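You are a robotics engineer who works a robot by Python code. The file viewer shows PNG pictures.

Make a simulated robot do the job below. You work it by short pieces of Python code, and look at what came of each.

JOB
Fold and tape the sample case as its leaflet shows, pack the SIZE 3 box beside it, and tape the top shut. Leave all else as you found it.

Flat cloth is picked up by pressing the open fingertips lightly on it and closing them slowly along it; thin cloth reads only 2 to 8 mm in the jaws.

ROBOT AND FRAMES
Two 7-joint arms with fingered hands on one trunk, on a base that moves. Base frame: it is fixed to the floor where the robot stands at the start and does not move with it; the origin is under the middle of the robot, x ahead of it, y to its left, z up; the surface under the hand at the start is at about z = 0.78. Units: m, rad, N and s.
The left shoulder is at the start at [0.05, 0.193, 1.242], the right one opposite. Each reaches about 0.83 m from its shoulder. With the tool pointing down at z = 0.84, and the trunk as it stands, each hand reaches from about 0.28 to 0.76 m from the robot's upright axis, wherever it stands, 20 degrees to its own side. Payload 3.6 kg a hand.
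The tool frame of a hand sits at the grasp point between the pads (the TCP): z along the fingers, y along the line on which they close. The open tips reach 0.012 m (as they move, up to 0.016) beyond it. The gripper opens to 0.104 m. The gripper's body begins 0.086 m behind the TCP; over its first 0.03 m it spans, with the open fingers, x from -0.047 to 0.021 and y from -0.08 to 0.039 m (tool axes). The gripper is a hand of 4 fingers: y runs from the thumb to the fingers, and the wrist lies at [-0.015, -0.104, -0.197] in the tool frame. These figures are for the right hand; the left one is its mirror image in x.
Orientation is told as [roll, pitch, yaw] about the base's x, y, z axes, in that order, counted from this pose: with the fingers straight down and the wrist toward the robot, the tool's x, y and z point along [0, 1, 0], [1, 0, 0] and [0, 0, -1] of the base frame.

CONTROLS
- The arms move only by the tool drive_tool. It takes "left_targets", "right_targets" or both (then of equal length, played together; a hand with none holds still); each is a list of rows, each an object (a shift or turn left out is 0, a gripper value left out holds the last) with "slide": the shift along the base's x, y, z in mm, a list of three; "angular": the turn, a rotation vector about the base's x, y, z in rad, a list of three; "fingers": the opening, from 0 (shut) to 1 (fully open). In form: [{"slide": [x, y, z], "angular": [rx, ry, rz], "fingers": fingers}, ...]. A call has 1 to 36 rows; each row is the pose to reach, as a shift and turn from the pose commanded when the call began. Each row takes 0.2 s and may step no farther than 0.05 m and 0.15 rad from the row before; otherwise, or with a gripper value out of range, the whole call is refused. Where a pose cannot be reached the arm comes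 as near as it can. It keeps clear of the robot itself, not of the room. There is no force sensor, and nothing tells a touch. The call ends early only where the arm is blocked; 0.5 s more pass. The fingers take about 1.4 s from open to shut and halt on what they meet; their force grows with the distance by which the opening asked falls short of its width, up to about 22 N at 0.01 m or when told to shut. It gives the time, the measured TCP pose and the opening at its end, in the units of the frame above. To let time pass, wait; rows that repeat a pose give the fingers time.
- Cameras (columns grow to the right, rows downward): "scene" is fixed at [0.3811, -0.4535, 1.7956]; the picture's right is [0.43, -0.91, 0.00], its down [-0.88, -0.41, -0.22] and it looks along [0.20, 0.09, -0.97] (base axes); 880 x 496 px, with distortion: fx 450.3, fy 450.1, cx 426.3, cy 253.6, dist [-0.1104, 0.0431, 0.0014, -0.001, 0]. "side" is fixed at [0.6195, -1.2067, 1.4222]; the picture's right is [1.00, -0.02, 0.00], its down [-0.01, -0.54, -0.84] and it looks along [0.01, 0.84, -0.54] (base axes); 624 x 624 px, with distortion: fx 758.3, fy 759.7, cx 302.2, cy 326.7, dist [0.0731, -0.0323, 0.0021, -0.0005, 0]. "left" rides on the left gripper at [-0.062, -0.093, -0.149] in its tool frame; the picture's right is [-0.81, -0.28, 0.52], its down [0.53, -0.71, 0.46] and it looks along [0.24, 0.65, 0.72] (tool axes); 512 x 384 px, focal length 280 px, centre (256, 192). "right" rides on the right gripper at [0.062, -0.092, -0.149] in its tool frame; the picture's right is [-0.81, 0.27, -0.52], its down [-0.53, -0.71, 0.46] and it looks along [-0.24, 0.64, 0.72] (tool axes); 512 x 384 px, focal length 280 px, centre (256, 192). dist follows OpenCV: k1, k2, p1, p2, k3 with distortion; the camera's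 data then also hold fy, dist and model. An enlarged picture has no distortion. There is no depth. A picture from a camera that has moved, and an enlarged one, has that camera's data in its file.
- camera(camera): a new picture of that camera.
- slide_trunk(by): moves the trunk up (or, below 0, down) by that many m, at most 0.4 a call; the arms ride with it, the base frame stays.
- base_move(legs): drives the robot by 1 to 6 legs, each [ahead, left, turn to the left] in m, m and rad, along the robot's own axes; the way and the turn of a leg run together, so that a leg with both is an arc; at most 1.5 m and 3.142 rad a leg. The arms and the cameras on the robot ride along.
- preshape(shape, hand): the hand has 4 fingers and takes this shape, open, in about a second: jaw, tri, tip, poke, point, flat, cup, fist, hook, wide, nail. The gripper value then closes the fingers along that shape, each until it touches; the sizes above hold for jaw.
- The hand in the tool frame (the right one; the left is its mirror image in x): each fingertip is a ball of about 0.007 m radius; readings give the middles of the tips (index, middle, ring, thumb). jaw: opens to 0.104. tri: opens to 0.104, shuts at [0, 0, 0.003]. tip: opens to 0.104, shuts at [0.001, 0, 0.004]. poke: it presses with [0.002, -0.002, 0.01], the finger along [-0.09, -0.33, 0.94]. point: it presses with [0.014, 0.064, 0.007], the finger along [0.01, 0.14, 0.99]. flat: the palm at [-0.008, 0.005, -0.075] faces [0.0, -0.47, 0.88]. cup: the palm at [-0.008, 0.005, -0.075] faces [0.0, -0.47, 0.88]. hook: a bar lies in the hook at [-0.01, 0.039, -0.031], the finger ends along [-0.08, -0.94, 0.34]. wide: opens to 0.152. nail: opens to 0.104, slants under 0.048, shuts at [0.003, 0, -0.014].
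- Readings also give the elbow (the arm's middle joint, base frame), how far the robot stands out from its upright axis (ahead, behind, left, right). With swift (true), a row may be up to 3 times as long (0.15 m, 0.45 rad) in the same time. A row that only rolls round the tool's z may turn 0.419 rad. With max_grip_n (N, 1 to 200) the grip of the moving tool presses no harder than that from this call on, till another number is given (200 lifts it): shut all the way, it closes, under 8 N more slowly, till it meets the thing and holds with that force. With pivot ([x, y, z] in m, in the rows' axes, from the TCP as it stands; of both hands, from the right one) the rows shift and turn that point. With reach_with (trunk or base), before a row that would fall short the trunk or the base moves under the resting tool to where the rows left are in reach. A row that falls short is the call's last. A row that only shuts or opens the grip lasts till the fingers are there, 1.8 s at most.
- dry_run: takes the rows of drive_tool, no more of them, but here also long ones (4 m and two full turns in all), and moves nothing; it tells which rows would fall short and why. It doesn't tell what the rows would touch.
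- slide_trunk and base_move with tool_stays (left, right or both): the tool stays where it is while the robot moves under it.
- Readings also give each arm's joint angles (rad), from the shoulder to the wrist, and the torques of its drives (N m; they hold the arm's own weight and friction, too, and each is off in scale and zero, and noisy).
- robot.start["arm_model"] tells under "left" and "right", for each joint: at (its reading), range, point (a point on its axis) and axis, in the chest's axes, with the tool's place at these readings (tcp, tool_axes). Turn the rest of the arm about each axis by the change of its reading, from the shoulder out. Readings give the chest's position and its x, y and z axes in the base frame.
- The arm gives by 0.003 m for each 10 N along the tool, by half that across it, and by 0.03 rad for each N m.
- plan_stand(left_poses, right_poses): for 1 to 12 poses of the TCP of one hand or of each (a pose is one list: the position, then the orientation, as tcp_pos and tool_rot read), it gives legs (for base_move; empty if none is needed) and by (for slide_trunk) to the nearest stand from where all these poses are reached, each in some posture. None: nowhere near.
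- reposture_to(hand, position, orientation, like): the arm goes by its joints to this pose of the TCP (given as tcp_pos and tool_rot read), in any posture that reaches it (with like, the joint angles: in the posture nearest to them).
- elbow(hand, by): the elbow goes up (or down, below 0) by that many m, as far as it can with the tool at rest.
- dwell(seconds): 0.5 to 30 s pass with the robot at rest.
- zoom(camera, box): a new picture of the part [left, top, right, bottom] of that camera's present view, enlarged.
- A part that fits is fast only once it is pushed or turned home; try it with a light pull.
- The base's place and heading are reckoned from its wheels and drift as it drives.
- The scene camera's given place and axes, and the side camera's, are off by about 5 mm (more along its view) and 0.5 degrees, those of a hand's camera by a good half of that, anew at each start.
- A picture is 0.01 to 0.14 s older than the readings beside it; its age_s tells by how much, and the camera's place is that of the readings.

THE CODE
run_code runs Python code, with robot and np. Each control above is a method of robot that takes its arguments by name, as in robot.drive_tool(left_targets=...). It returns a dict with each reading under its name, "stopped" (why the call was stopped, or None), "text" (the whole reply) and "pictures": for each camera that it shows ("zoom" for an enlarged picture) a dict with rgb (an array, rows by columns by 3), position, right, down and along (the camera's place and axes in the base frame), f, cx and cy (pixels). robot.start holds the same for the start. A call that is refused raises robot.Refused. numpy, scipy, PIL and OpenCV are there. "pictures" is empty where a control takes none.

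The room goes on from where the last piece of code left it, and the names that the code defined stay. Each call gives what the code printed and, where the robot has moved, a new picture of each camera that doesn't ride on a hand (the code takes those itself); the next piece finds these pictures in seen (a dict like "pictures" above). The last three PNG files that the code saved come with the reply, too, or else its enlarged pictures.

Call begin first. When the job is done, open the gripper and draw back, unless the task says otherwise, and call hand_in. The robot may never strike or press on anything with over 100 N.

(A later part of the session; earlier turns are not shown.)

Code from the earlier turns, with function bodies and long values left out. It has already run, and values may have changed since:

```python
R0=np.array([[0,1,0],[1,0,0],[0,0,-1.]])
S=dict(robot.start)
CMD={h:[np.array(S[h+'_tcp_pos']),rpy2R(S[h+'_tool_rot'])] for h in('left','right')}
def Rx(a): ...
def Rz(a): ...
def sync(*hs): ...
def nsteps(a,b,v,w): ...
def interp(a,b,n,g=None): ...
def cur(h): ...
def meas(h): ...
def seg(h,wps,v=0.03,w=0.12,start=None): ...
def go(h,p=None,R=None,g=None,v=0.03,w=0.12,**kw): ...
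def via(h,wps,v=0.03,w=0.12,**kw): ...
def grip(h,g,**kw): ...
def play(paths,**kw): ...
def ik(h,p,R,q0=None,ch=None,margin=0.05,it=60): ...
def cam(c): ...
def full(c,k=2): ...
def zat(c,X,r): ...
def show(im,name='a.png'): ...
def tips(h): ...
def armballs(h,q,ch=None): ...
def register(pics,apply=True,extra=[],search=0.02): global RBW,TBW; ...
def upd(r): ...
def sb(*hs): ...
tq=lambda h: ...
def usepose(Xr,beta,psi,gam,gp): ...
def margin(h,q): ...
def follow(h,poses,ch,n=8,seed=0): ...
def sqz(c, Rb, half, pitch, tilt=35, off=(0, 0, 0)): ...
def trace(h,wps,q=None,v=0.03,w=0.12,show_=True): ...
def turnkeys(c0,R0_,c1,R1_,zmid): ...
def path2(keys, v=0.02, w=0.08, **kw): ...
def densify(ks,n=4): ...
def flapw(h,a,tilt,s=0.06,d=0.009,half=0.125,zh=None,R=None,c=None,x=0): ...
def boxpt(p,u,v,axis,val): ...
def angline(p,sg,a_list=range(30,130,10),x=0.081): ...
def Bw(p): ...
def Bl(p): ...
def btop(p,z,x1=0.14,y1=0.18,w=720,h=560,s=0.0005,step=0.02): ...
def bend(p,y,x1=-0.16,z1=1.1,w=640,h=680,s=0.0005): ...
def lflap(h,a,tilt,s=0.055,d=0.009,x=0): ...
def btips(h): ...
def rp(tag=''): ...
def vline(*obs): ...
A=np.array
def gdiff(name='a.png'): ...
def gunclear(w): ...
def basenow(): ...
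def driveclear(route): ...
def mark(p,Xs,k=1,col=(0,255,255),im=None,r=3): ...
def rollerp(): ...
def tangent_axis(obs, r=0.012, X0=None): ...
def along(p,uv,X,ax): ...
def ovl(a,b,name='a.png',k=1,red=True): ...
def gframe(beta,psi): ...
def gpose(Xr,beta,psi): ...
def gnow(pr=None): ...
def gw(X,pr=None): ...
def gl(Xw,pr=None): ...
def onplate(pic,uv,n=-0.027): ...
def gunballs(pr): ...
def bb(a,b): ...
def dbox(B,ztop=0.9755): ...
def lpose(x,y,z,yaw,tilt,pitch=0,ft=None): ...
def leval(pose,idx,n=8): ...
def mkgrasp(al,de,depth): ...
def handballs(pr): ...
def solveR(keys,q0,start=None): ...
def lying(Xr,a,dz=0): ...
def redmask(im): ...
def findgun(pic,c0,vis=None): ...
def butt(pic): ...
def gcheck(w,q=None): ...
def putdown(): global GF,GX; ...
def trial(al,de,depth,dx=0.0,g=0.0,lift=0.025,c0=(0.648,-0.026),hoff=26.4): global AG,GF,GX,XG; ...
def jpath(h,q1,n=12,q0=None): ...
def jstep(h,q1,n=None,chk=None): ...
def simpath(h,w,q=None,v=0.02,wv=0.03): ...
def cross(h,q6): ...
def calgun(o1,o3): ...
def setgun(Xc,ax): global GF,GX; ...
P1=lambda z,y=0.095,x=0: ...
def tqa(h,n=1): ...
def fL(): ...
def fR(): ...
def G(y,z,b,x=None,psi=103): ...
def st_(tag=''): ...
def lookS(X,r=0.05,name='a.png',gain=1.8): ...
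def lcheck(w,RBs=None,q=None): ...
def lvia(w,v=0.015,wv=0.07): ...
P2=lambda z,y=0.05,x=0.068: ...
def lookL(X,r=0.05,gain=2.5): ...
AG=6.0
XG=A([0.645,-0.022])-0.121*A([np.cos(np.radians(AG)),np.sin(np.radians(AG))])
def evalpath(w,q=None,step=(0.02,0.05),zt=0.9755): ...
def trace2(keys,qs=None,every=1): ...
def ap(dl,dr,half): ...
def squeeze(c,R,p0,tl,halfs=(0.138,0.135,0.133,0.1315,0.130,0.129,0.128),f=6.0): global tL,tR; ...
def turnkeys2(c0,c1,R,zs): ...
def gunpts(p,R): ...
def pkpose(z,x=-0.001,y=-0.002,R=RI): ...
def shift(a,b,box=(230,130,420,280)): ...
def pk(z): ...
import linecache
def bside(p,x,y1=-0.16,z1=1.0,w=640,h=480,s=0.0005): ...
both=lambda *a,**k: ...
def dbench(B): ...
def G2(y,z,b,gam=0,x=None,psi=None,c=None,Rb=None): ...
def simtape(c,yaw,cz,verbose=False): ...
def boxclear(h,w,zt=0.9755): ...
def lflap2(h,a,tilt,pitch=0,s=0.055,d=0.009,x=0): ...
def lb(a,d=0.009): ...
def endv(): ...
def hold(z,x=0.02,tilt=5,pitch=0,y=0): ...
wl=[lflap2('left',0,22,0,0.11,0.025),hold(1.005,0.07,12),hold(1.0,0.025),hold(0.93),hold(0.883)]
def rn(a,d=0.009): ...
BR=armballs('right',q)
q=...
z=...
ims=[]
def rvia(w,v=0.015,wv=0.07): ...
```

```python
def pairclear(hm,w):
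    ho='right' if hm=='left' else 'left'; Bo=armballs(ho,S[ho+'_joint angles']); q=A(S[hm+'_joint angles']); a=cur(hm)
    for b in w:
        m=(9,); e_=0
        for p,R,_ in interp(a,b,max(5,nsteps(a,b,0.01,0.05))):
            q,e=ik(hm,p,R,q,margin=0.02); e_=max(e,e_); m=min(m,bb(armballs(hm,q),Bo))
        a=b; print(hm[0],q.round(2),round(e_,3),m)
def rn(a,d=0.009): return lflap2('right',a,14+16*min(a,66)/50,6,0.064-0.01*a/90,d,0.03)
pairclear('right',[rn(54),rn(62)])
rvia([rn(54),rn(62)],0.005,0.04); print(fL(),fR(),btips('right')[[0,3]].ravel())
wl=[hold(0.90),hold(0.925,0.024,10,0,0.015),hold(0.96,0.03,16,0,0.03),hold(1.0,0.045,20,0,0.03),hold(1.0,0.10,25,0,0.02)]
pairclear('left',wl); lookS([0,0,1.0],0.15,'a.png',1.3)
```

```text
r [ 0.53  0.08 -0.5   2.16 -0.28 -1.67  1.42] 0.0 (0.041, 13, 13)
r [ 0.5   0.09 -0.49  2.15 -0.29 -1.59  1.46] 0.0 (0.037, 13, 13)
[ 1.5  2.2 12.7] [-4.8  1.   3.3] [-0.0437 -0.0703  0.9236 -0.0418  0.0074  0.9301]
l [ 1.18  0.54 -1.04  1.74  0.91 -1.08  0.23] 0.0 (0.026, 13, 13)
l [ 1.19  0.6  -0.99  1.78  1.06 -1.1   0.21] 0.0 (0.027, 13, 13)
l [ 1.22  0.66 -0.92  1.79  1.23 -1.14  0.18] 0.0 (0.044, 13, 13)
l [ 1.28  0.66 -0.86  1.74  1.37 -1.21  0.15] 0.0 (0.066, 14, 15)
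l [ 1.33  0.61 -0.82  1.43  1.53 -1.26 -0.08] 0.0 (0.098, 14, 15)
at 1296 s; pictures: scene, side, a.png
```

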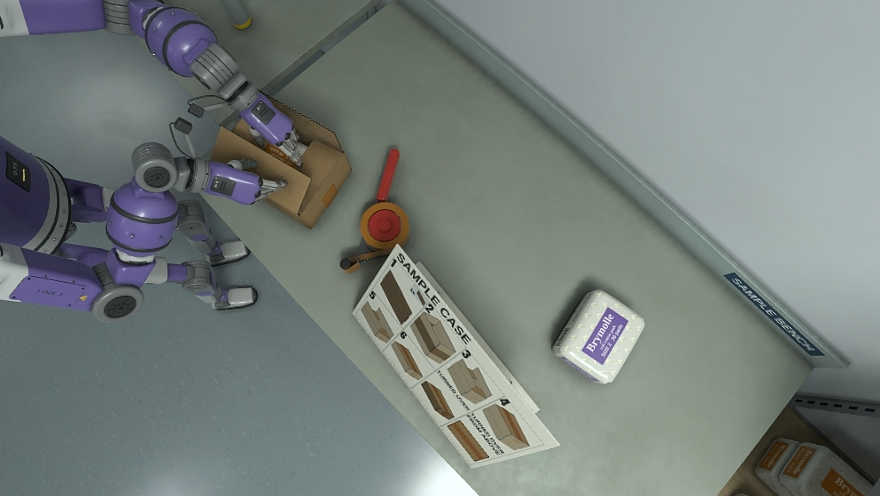

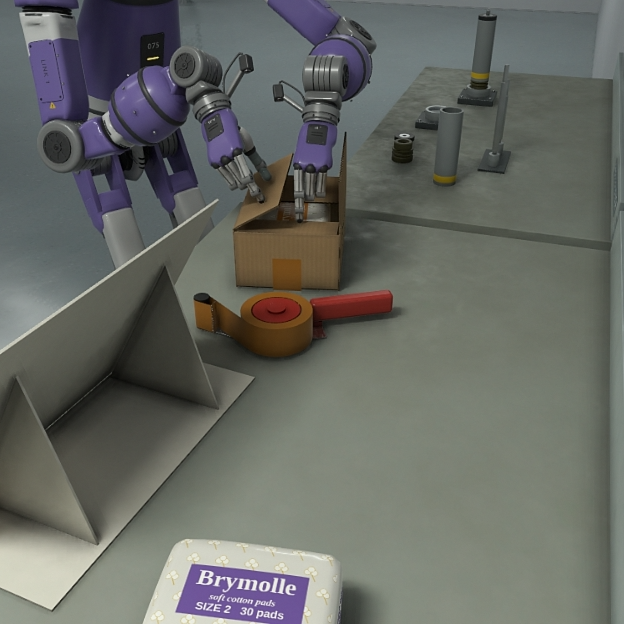

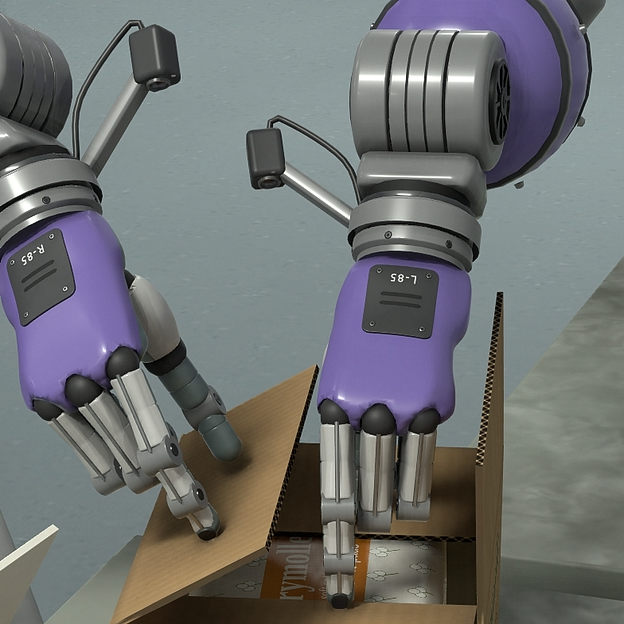

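```python
lvia(wl[:1],0.005); print(fL(),fR()); a_=endv()
lvia(wl[1:],0.012); print(fL(),fR(),btips('left')[[0,3]].ravel()); b_=endv(); show(np.hstack([a_,b_]),'a.png'); show(btop(zat('scene',Bw([0,0,0.93]),0.17),0.975),'b.png')
```

```text
[0.4 0.6 0.6] [-1.6  0.4  2.1]
[ 0.1 -1.8 -2.7] [-1.1  0.2  1.3] [ 0.0981 -0.0356  0.9987  0.0986  0.0793  0.9984]
at 1304 s; pictures: scene, side, a.png, b.png
```

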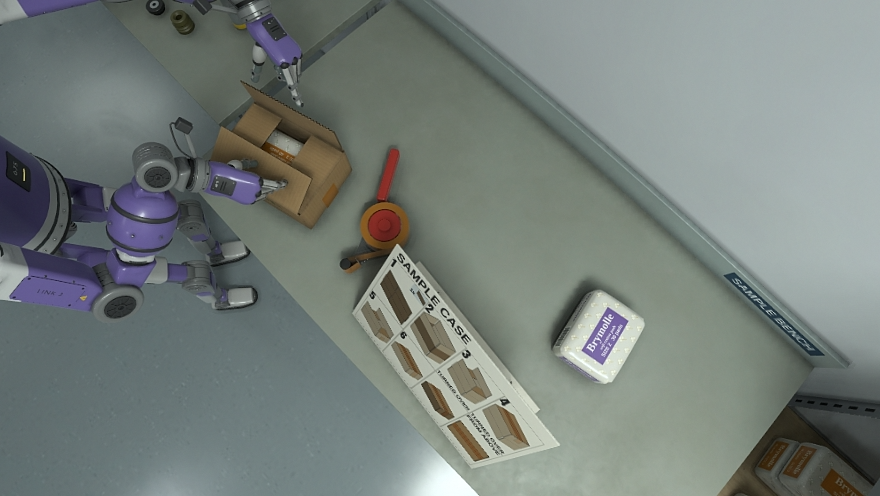

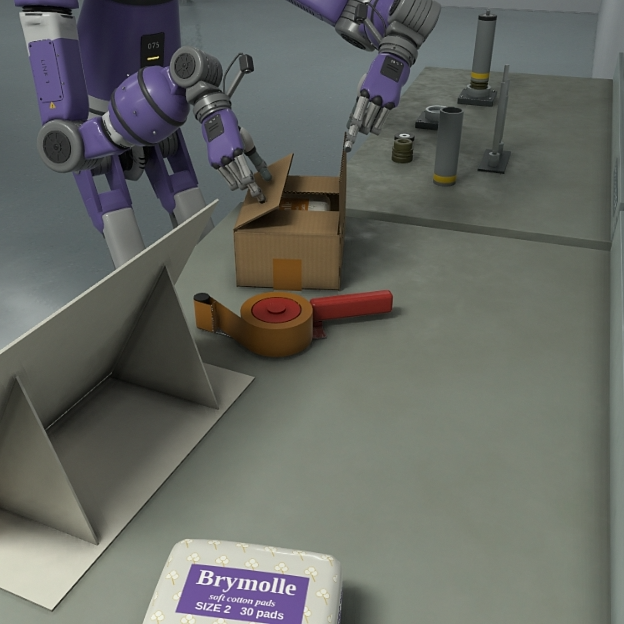

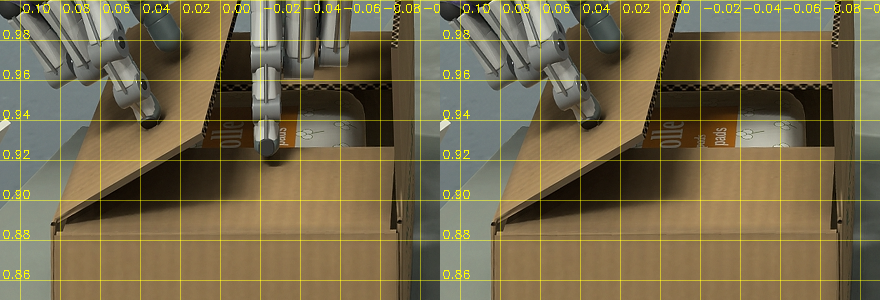

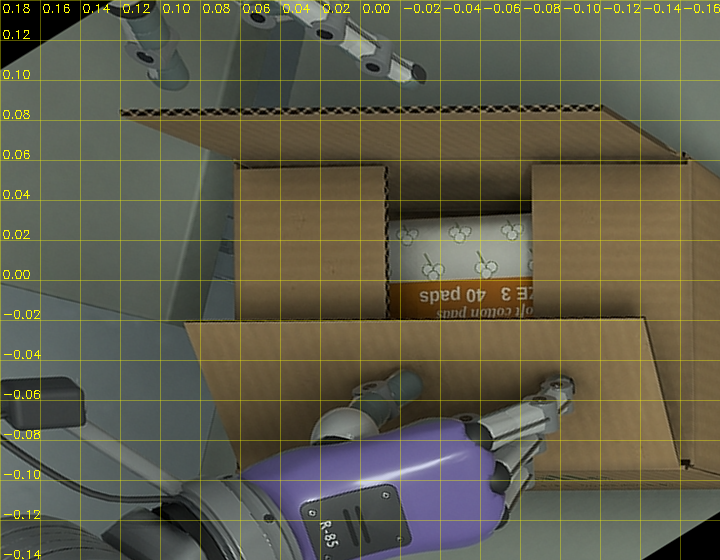

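```python
cB=Bw([0.003,-0.001,0]); RBx=Rz(13.6)
def ln(a,d=0.009): return lflap2('left',a,26,0,0.064-0.012*a/90,d,0.0)
lvia([hold(0.995,0.125,25,0,0.01)],0.012); grip('left',0.6)
lvia([ln(0,0.025),ln(0,0.014)],0.01); upd(robot.dwell(seconds=0.4)); tL=tq('left'); pairclear('left',[ln(30),ln(62)])
for a in (8,16,26,38,50,62):
    lvia([ln(a)],0.005,0.04); print(a,btips('left')[[0,3],0],fL(),fR())
    if fL()[0]>13: break
show(endv(),'a.png')
```

```text
Traceback (most recent call last):
  File "code236", line 4, in <module>
    lvia([ln(0,0.025),ln(0,0.014)],0.01); upd(robot.dwell(seconds=0.4)); tL=tq('left'); pairclear('left',[ln(30),ln(62)])
                                              ~~~~~~~~~~~^^^^^^^^^^^^^
Refused: 0.4 is not a number from 0.5 to 30
at 1308 s; pictures: scene, side
```

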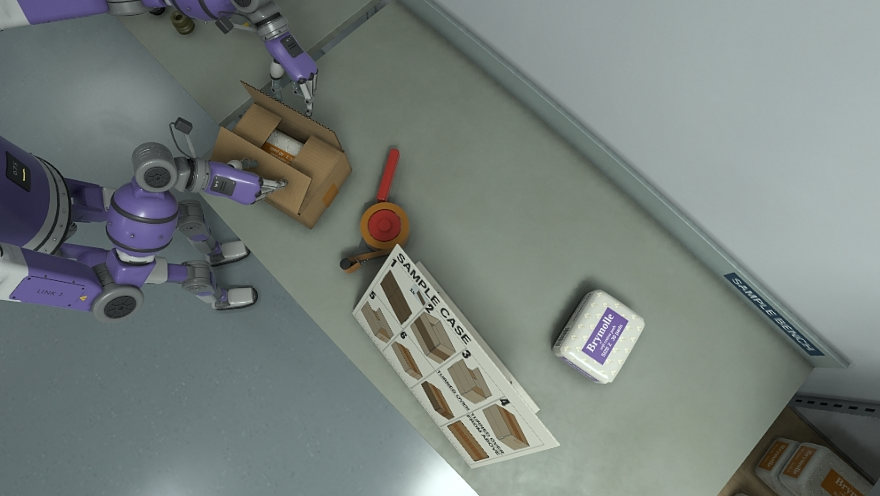

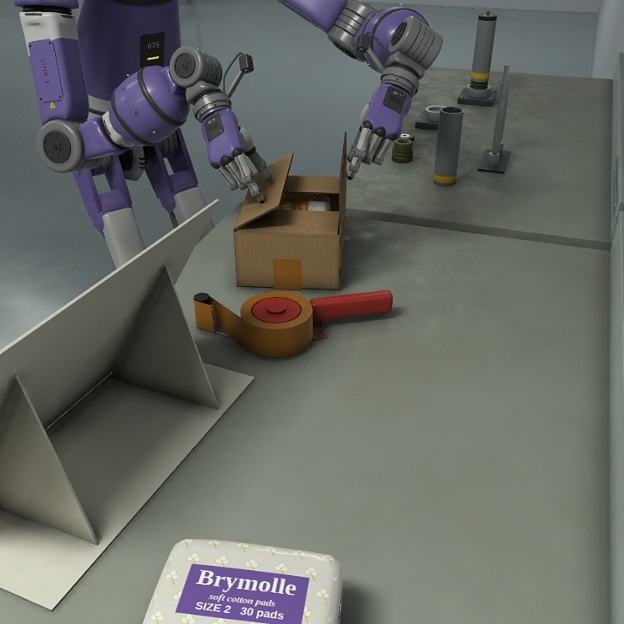

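```python
tL=tq('left')
def rn2(a,d=0.009):
    t=np.clip((a-62)/26,0,1); return lflap2('right',a,35-7*t,6*(1-t),0.064-0.012*a/90,d,0.03-0.02*t)
for al,ar in ((0,72),(9,78),(18,82),(28,85),(40,87),(52,88),(64,88),(76,88)):
    path2([(ln(al,0.009 if al else 0.012),rn2(ar))],v=0.005,w=0.04); print(al,ar,btips('left')[[0,3],0],fL(),fR(),bb(armballs('left',S['left_joint angles']),armballs('right',S['right_joint angles'])))
    if fL()[0]>13: break
show(endv(),'a.png')
```

```text
0 72 [0.0993 0.0972] [ 0.3 -0.1 -0.5] [-1.  -2.1  4.1] (0.125, 15, 15)
9 78 [0.0884 0.0881] [ 4.2 -0.9 -1. ] [-1.5 -2.6  3.7] (0.113, 15, 15)
18 82 [0.0807 0.0804] [6.1 1.1 1.3] [ 0.1 -0.8  1.8] (0.102, 13, 13)
28 85 [0.0691 0.0682] [ 6.2 -0.3  4.1] [-0.3  0.3  3.1] (0.09, 13, 13)
40 87 [0.0576 0.0582] [5.5 0.2 6.4] [ 0.9 -0.1  2.5] (0.077, 13, 13)
52 88 [0.0496 0.0494] [4.4 0.5 7.5] [ 1.6 -0.4  1.3] (0.065, 13, 13)
64 88 [0.0408 0.0405] [2.7 1.4 8.7] [0.8 0.1 0.9] (0.057, 13, 13)
76 88 [0.0372 0.0369] [2.7 0.8 8.7] [0.1 1.3 1.1] (0.05, 13, 13)
at 1316 s; pictures: scene, side, a.png
```

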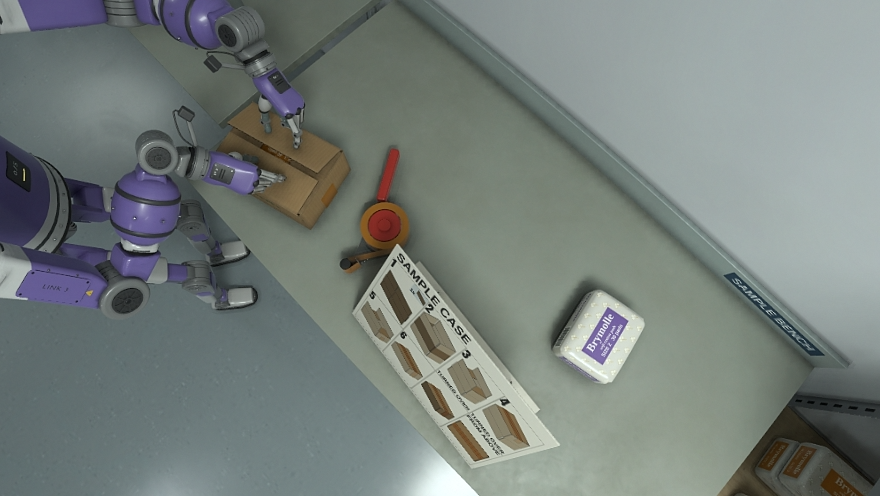

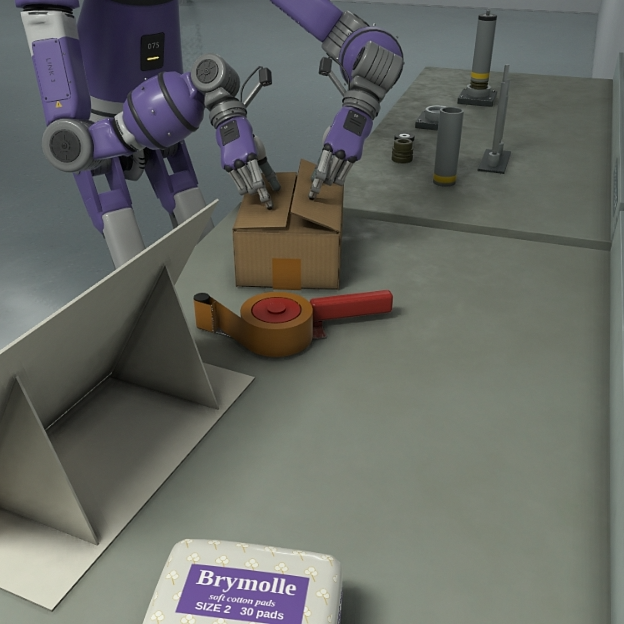

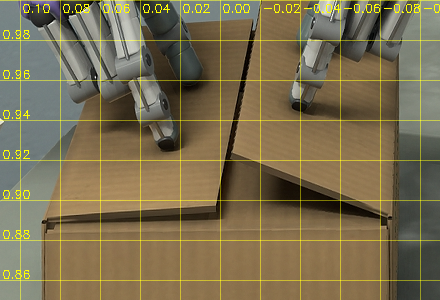

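```python
al,ar=76,88
for al,ar in ((84,90),(90,92),(94,94),(96,95),(98,96)):
    path2([(ln(al),rn2(ar))],v=0.004,w=0.04); print(al,ar,btips('left')[[0,3],2],btips('right')[[0,3],2],fL(),fR())
    if fL()[2]>16: break
upd(robot.dwell(seconds=25)); a_=endv(); print(fL(),fR())
pz=zat('scene',Bw([0,0,0.893]),0.16); show(btop(pz,0.893),'b.png')
path2([(ln(a),rn2(a)) for a in (88,80,72,64)]+[(ln(60,0.03),rn2(62,0.03))],v=0.008); upd(robot.dwell(seconds=1)); b_=endv(); show(np.hstack([a_,b_]),'a.png')
```

```text
84 90 [0.9093 0.9114] [0.8995 0.9004] [2.4 0.3 9. ] [0.9 1.  1.3]
90 92 [0.9027 0.9045] [0.899  0.9001] [ 1.  -0.   8.7] [1.7 1.5 2.4]
94 94 [0.8997 0.9015] [0.8986 0.8997] [ 1.  -0.3  8.9] [1.6 1.8 6. ]
96 95 [0.8979 0.8998] [0.899  0.9009] [ 0.5 -0.1  8.3] [0.9 1.3 6.6]
98 96 [0.8977 0.9002] [0.8989 0.9002] [0.9 0.3 9.8] [0.9 0.7 7.1]
[ 1.1  1.7 11.7] [1.1 0.9 8.2]
at 1349 s; pictures: scene, side, b.png, a.png
```

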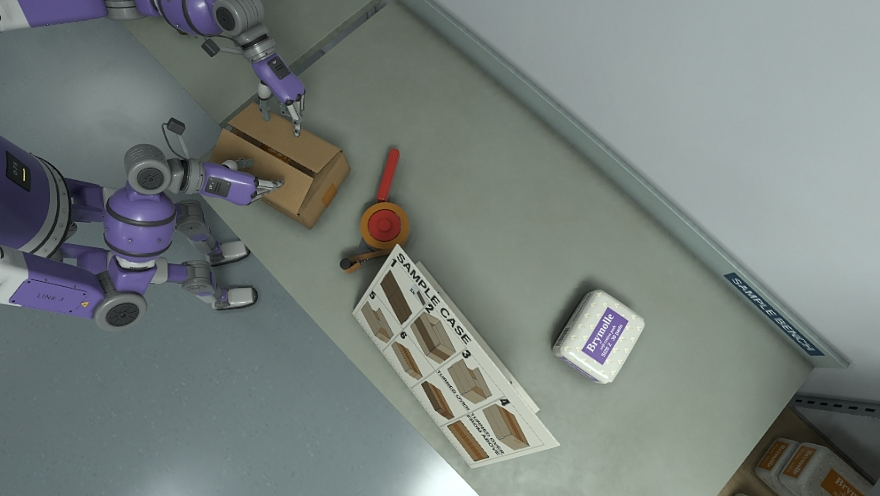

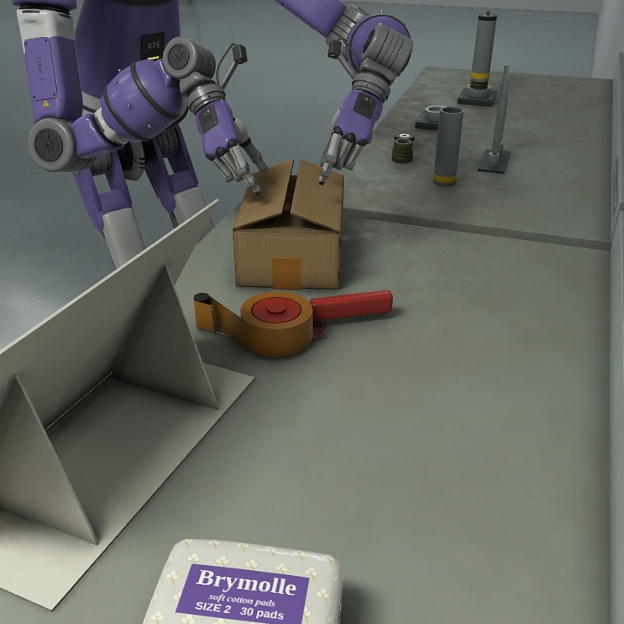

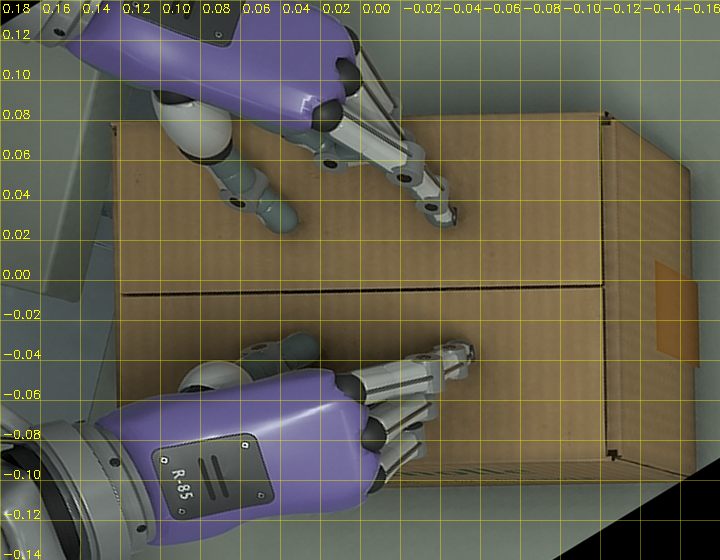

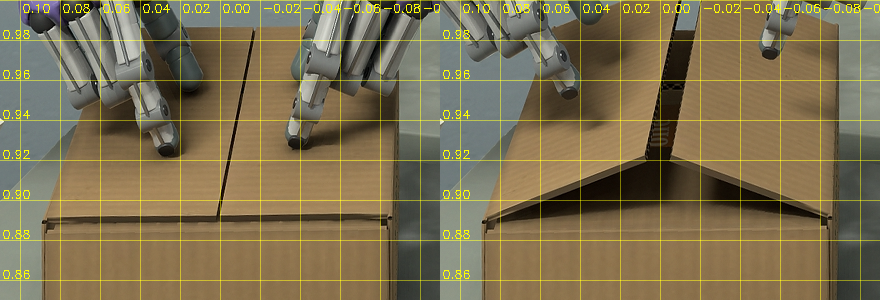

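```python
wl=[lflap2('left',50,26,0,0.08,0.06),lpose(0.11,0.19,1.06,-55,-25,0)]
wr=[lflap2('right',55,28,3,0.075,0.06,0.05),(A([0.53,0.04,1.03]),Rz(-20)@Rx(22)@R0)]
cB=Bw([-0.005,-0.001,0]); RBx=Rz(14.6); TOP=0.8925; print(cB)
boxclear('left',wl,0.925); boxclear('right',wr,0.925)
path2(list(zip(wl,wr)),v=0.025,w=0.1)
upd(robot.preshape(shape='wide',hand='right')); grip('right',0.92)
r=upd(robot.slide_trunk(by=-0.058)); upd(robot.dwell(seconds=0.8)); sync(); sb('left','right')
GX,GF=mkgrasp(-10,5,0.018); print(XG,AG)
w=[(A([0.62,0.0,0.98]),lying(XG,AG,0.06)[1]),lying(XG,AG,0.06)]; boxclear('right',w,0.925)
```

```text
[0.5721 0.242  0.    ]
l [ 1.31  0.56 -0.85  1.47  1.47 -1.21  0.02] 0.0 box (0.018, 14) leaf 0.17 bench (0.162, 14)
l [ 0.97  1.37 -0.56  2.21  1.42 -0.96  0.75] 0.0 box (0.057, 14) leaf 0.172 bench (0.201, 14)
r [ 0.74  0.24 -0.58  2.22 -0.13 -1.88  1.49] 0.0 box (0.008, 14) leaf 0.223 bench (0.152, 14)
r [ 1.01  0.64 -0.25  1.71  1.04 -1.46  0.33] 0.0 box (0.045, 14) leaf 0.105 bench (0.19, 14)
left p [0.6398 0.455  1.0061] err mm [0. 0. 0.] rot err [0. 0. 0.] open 0.0621 q [0.846, 1.408, -0.302, 2.283, 1.431, -0.969, 0.763] el [0.523 0.865 1.137]
right p [0.5298 0.0394 0.97  ] err mm [0. 0. 0.] rot err [0. 0. 0.] open 0.1399 q [1.101, 0.705, -0.262, 1.806, 1.08, -1.449, 0.396] el [0.159 0.044 1.002]
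t 1356.8 base [0.163 0.504] -31.6 chest [0.206 0.474 1.189] bow 27.1 trunk [-0.413, 0.123]
clearance L,R 0.205 0.099
[ 0.5247 -0.0346] 6.0
r [ 1.42  0.55 -0.52  1.45  0.91 -1.36 -0.05] 0.0 box (0.068, 15) leaf 0.078 bench (0.178, 14)
r [ 1.34  0.46 -0.55  1.19  0.88 -1.1  -0.22] 0.0 box (0.082, 13) leaf 0.054 bench (0.092, 14)
at 1357 s; pictures: scene, side
```

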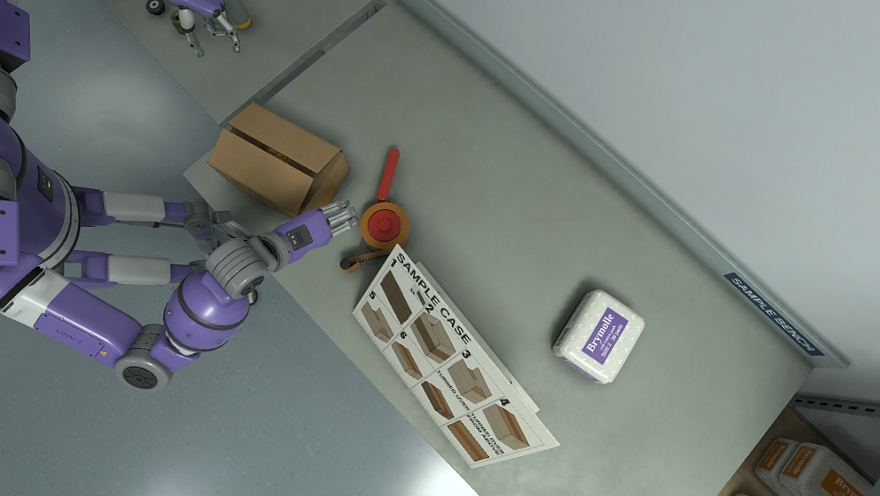

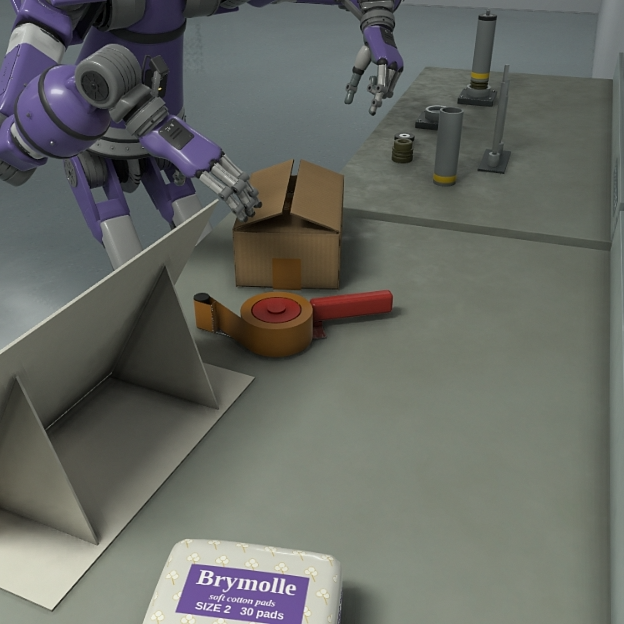

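```python
via('right',w,v=0.02,w=0.08); upd(robot.dwell(seconds=0.6)); sb('right')
pr=full('right'); register([pr],apply=False,search=0.02); print(findgun(pr,A([0.642,-0.022]),'b.png')); show(pr,'a.png'); print(tips('right'))
```

```text
right p [ 0.6454 -0.0169  0.8796] err mm [0.1 0.1 1.1] rot err [ 0.1 -0.2  0.2] open 0.1399 q [1.344, 0.461, -0.543, 1.189, 0.881, -1.108, -0.225] el [0.257 0.069 1.018]
t 1360.8 base [0.163 0.504] -31.6 chest [0.206 0.474 1.189] bow 27.1 trunk [-0.413, 0.123]
clearance L,R 0.204 0.053
too few 0
(array([ 0.6419, -0.0241]), np.float64(28.465051447237638), 3817)
[[ 0.7204 -0.0159  0.8959]
 [ 0.7217 -0.0329  0.8949]
 [ 0.72   -0.0496  0.8989]
 [ 0.5681 -0.0122  0.8812]]
at 1361 s; pictures: scene, side, b.png, a.png
```

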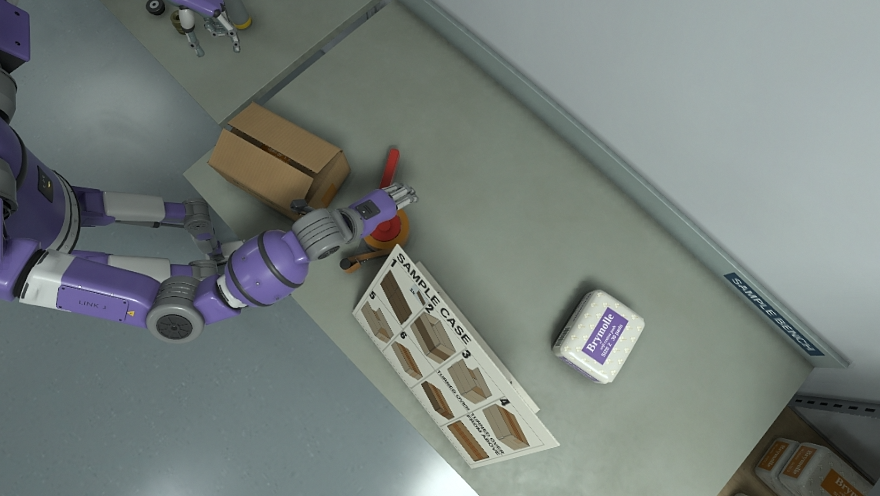

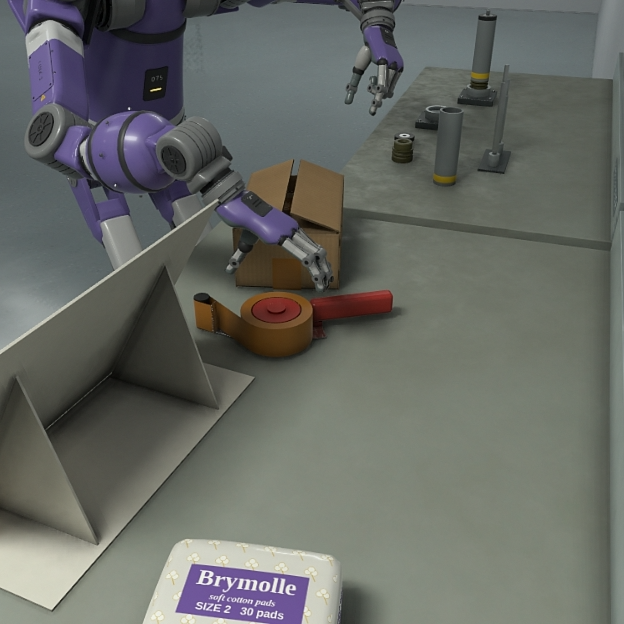

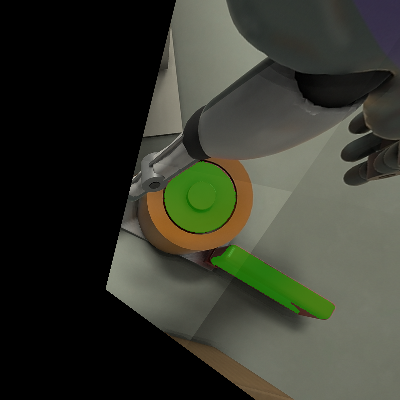

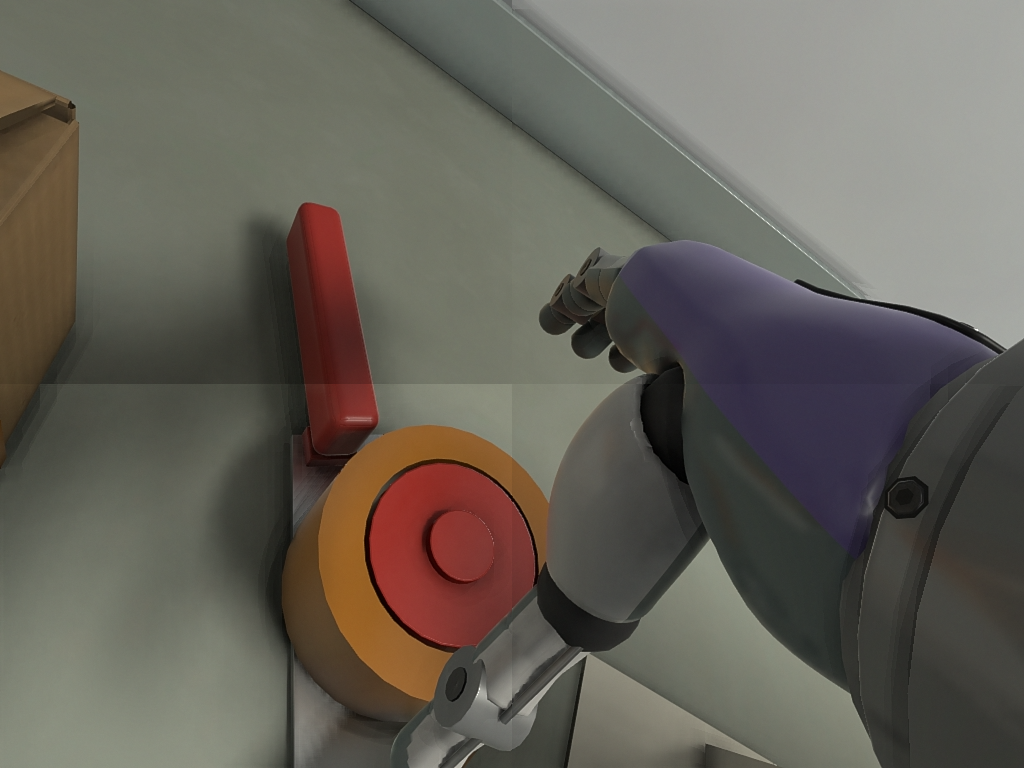

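```python
AG=2.1; XG=A([0.6419,-0.0241])-0.121*A([np.cos(np.radians(AG)),np.sin(np.radians(AG))]); GX,GF=mkgrasp(-3,5,0.019)
boxclear('right',[lying(XG,AG,0.045),lying(XG,AG,0)],0.925)
s=trial(-3,5,0.019,c0=(0.642,-0.024)); print('sag',s); sb('right')
show(zat('side',meas('right')[0]+[0.02,0,0],0.17),'a.png'); gref=full('right'); show(gref,'b.png')
```

```text
r [ 1.33  0.46 -0.54  1.14  0.93 -1.08 -0.33] 0.0 box (0.071, 13) leaf 0.045 bench (0.076, 14)
r [ 1.29  0.43 -0.55  1.04  0.94 -0.98 -0.4 ] 0.0 box (0.04, 13) leaf 0.041 bench (0.031, 14)
(-3, 5, 0.019, 0.0) gun [ 0.6419 -0.0242] 1.9 butt (187, 54) (183, 62) tips y [ 0.0619  0.0588  0.0575 -0.0571] [ 0.0621  0.0588  0.0575 -0.0578] depth [0.011 0.014 0.009 0.024]
sag 8
right p [ 0.6413 -0.0211  0.8433] err mm [-0.6 -1.9  0.8] rot err [ 0.1  0.1 -0.2] open 0.0969 q [1.309, 0.443, -0.538, 1.105, 0.927, -1.04, -0.353] el [0.254 0.074 1.008]
t 1369.3 base [0.163 0.504] -31.6 chest [0.206 0.474 1.189] bow 27.1 trunk [-0.413, 0.123]
clearance L,R 0.205 0.043
at 1369 s; pictures: scene, side, a.png, b.png
```

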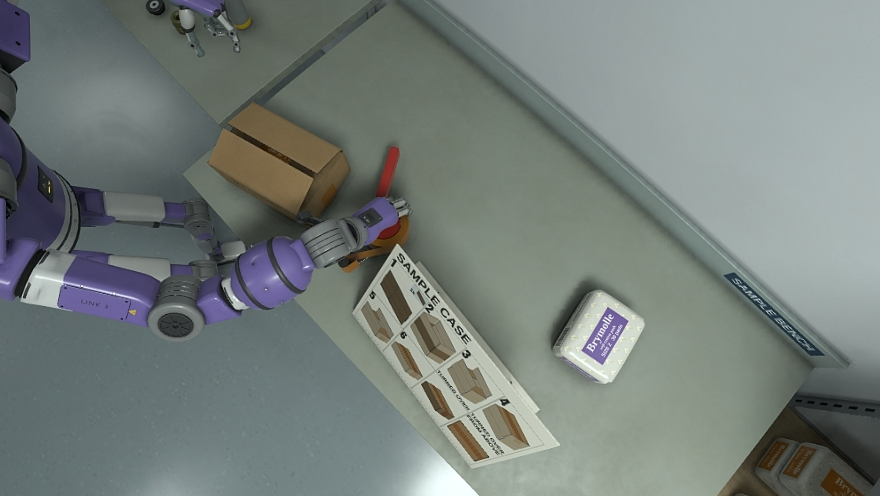

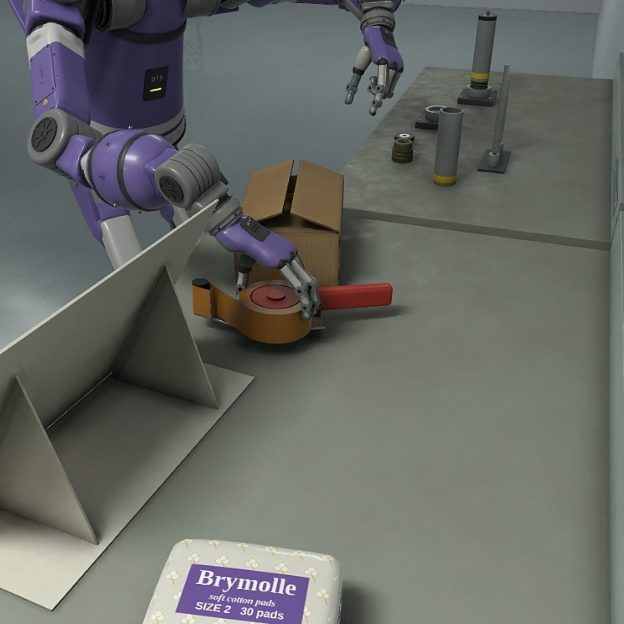

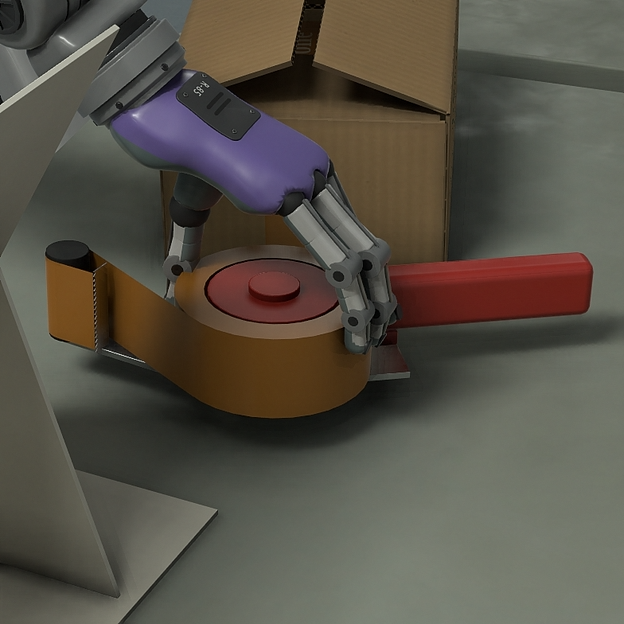

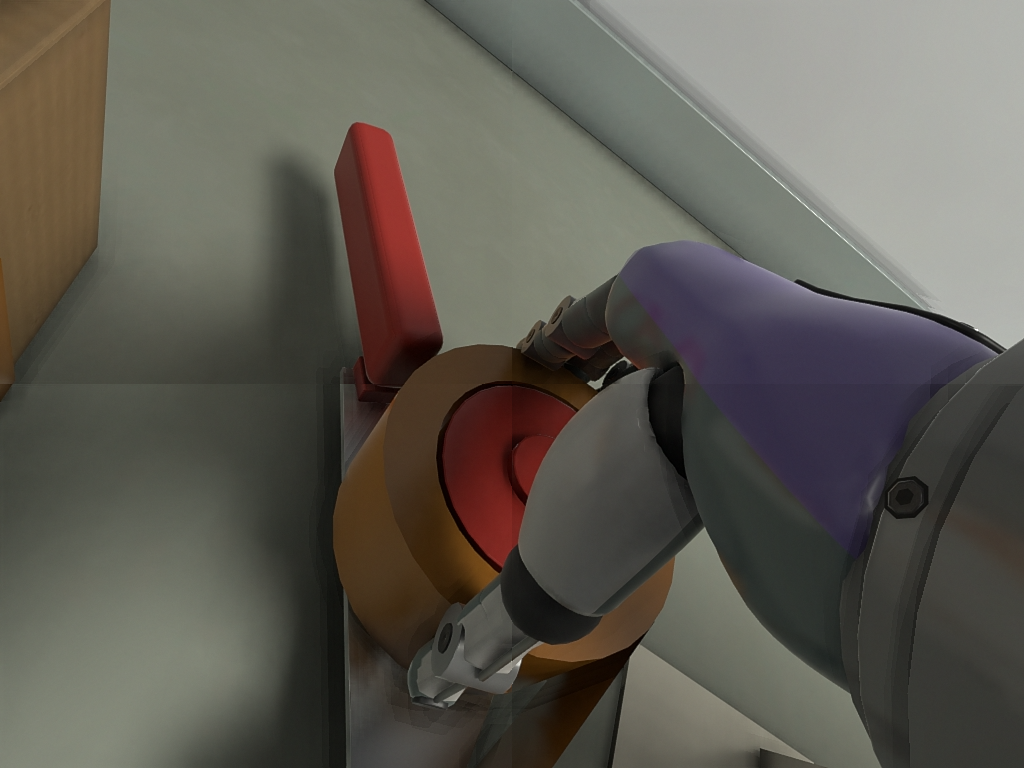

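```python
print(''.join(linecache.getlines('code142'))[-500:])
putdown(); upd(robot.dwell(seconds=0.5))
s=trial(-3,5,0.0205,c0=(0.642,-0.024)); print('sag',s)
```

```text
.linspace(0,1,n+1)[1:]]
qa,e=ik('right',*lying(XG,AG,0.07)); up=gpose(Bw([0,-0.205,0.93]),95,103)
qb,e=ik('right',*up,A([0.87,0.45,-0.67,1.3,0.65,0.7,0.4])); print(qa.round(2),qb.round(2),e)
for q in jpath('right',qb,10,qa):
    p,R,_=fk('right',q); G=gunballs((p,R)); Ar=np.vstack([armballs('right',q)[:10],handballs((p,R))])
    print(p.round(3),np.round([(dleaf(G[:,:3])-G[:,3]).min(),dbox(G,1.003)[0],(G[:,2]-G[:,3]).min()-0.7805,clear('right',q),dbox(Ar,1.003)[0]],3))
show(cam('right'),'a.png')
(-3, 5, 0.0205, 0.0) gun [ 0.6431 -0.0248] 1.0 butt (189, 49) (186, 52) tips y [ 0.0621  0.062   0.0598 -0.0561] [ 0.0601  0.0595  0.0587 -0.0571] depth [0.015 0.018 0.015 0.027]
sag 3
at 1383 s; pictures: scene, side, 2017_zoom.png, 2018_zoom.png, 2019_zoom.png
```

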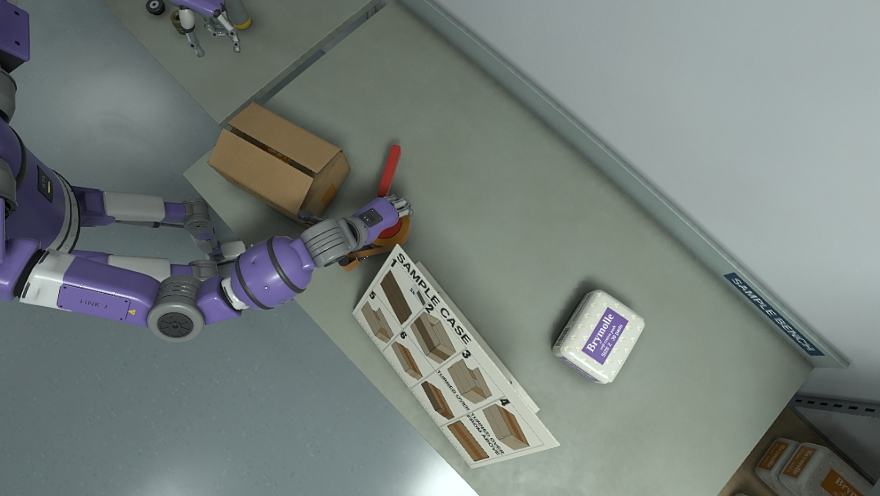

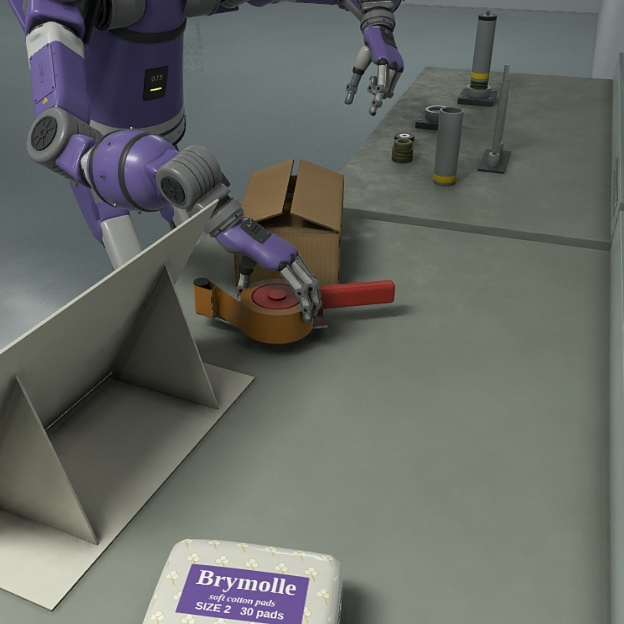

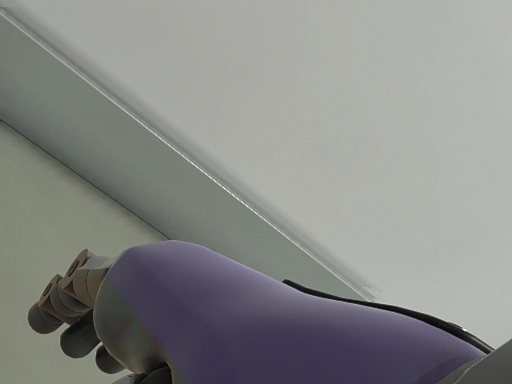

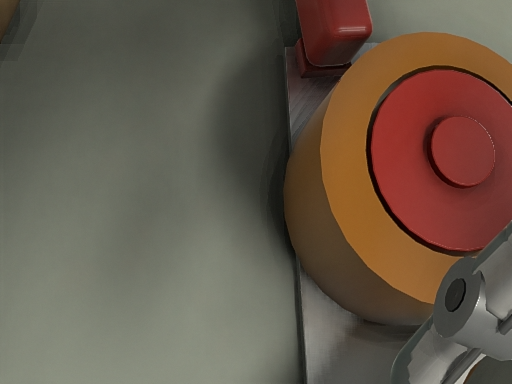

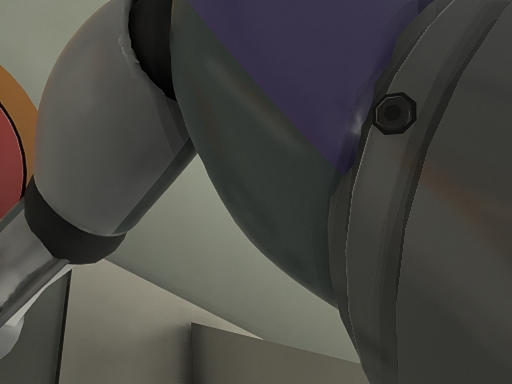

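```python
gref=full('right')
pa=lying(XG+[-0.005,0.012],AG,0.08); print(evalpath([pa],zt=0.925)); go('right',*pa,v=0.015); sb('right'); print(butt(cam('right')))
up=G2(-0.205,0.97,88,0,x=0); res_=[]
for yw_ in (-45,-35,-25,-15,0):
    for du,dz in ((0.03,0.03),(0.015,0.02),(0.045,0.03)):
        m_=interp(pa,up,2)[0]; mid=(m_[0]+[du,0,dz],Rz(yw_)@m_[1]); r_2=evalpath([mid,up],zt=0.925); res_.append((mid,r_2)); print(yw_,du,r_2)
```

```text
(array([ 1.34,  0.49, -0.55,  1.27,  0.91, -1.15, -0.2 ]), np.float64(0.06), 0.0, np.float64(0.85), array([0.089, 0.067, 0.079, 0.064, 0.094]))
right p [ 0.6374 -0.0083  0.8961] err mm [-0.9 -0.5  0.1] rot err [-0.1  0.  -0.1] open 0.1015 q [1.339, 0.492, -0.55, 1.271, 0.904, -1.155, -0.204] el [0.246 0.068 1.016]
t 1384.4 base [0.163 0.504] -31.6 chest [0.206 0.473 1.191] bow 27.1 trunk [-0.413, 0.123]
clearance L,R 0.205 0.063
(186, 54)
-45 0.03 (array([ 0.93,  0.47, -0.28,  1.43, -0.11,  0.76,  0.97]), np.float64(0.08), 0.0, np.float64(0.59), array([0.093, 0.03 , 0.087, 0.074, 0.059]))
-45 0.015 (array([ 0.93,  0.47, -0.29,  1.43, -0.11,  0.76,  0.97]), np.float64(0.08), 0.0, np.float64(0.58), array([0.091, 0.022, 0.086, 0.074, 0.059]))
-45 0.045 (array([ 0.92,  0.46, -0.28,  1.43, -0.12,  0.76,  0.98]), np.float64(0.08), 0.0, np.float64(0.57), array([0.096, 0.033, 0.087, 0.074, 0.059]))
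-35 0.03 (array([ 0.99,  0.6 , -0.49,  1.43,  0.21,  0.76,  0.75]), np.float64(0.07), 0.0, np.float64(0.63), array([0.093, 0.041, 0.088, 0.073, 0.062]))
-35 0.015 (array([ 0.99,  0.6 , -0.49,  1.43,  0.21,  0.76,  0.75]), np.float64(0.07), 0.0, np.float64(0.6), array([0.091, 0.035, 0.086, 0.073, 0.063]))
-35 0.045 (array([ 0.98,  0.59, -0.48,  1.43,  0.2 ,  0.76,  0.76]), np.float64(0.07), 0.0, np.float64(0.63), array([0.096, 0.044, 0.088, 0.073, 0.062]))
-25 0.03 (array([ 1.09,  0.71, -0.72,  1.43,  0.51,  0.82,  0.56]), np.float64(0.08), 0.0, np.float64(0.68), array([0.094, 0.054, 0.089, 0.071, 0.061]))
-25 0.015 (array([ 1.08,  0.71, -0.71,  1.43,  0.5 ,  0.82,  0.56]), np.float64(0.08), 0.0, np.float64(0.64), array([0.092, 0.048, 0.087, 0.071, 0.061]))
-25 0.045 (array([ 1.09,  0.71, -0.72,  1.43,  0.51,  0.82,  0.55]), np.float64(0.08), 0.0, np.float64(0.73), array([0.097, 0.057, 0.089, 0.071, 0.061]))
-15 0.03 (array([ 1.27,  0.82, -1.06,  1.43,  0.83,  0.93,  0.37]), np.float64(0.16), 0.0, np.float64(0.76), array([0.095, 0.067, 0.089, 0.069, 0.065]))
-15 0.015 (array([ 1.26,  0.81, -1.04,  1.43,  0.81,  0.92,  0.38]), np.float64(0.15), 0.0, np.float64(0.72), array([0.092, 0.062, 0.087, 0.069, 0.065]))
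-15 0.045 (array([ 1.28,  0.82, -1.07,  1.43,  0.84,  0.94,  0.36]), np.float64(0.16), 0.0, np.float64(0.81), array([0.097, 0.069, 0.089, 0.069, 0.064]))
0 0.03 (array([ 0.92,  0.05,  0.24,  1.43,  2.2 , -0.99, -1.67]), np.float64(0.09), 0.0, np.float64(0.46), array([0.092, 0.062, 0.089, 0.065, 0.067]))
0 0.015 (array([ 0.92,  0.06,  0.24,  1.43,  2.21, -0.98, -1.67]), np.float64(0.08), 0.0, np.float64(0.46), array([0.092, 0.06 , 0.087, 0.065, 0.067]))
0 0.045 (array([ 0.92,  0.05,  0.24,  1.43,  2.2 , -0.99, -1.67]), np.float64(0.08), 0.0, np.float64(0.46), array([0.093, 0.064, 0.089, 0.065, 0.066]))
at 1384 s; pictures: scene, side, 2032_zoom.png, 2033_zoom.png, 2034_zoom.png
```

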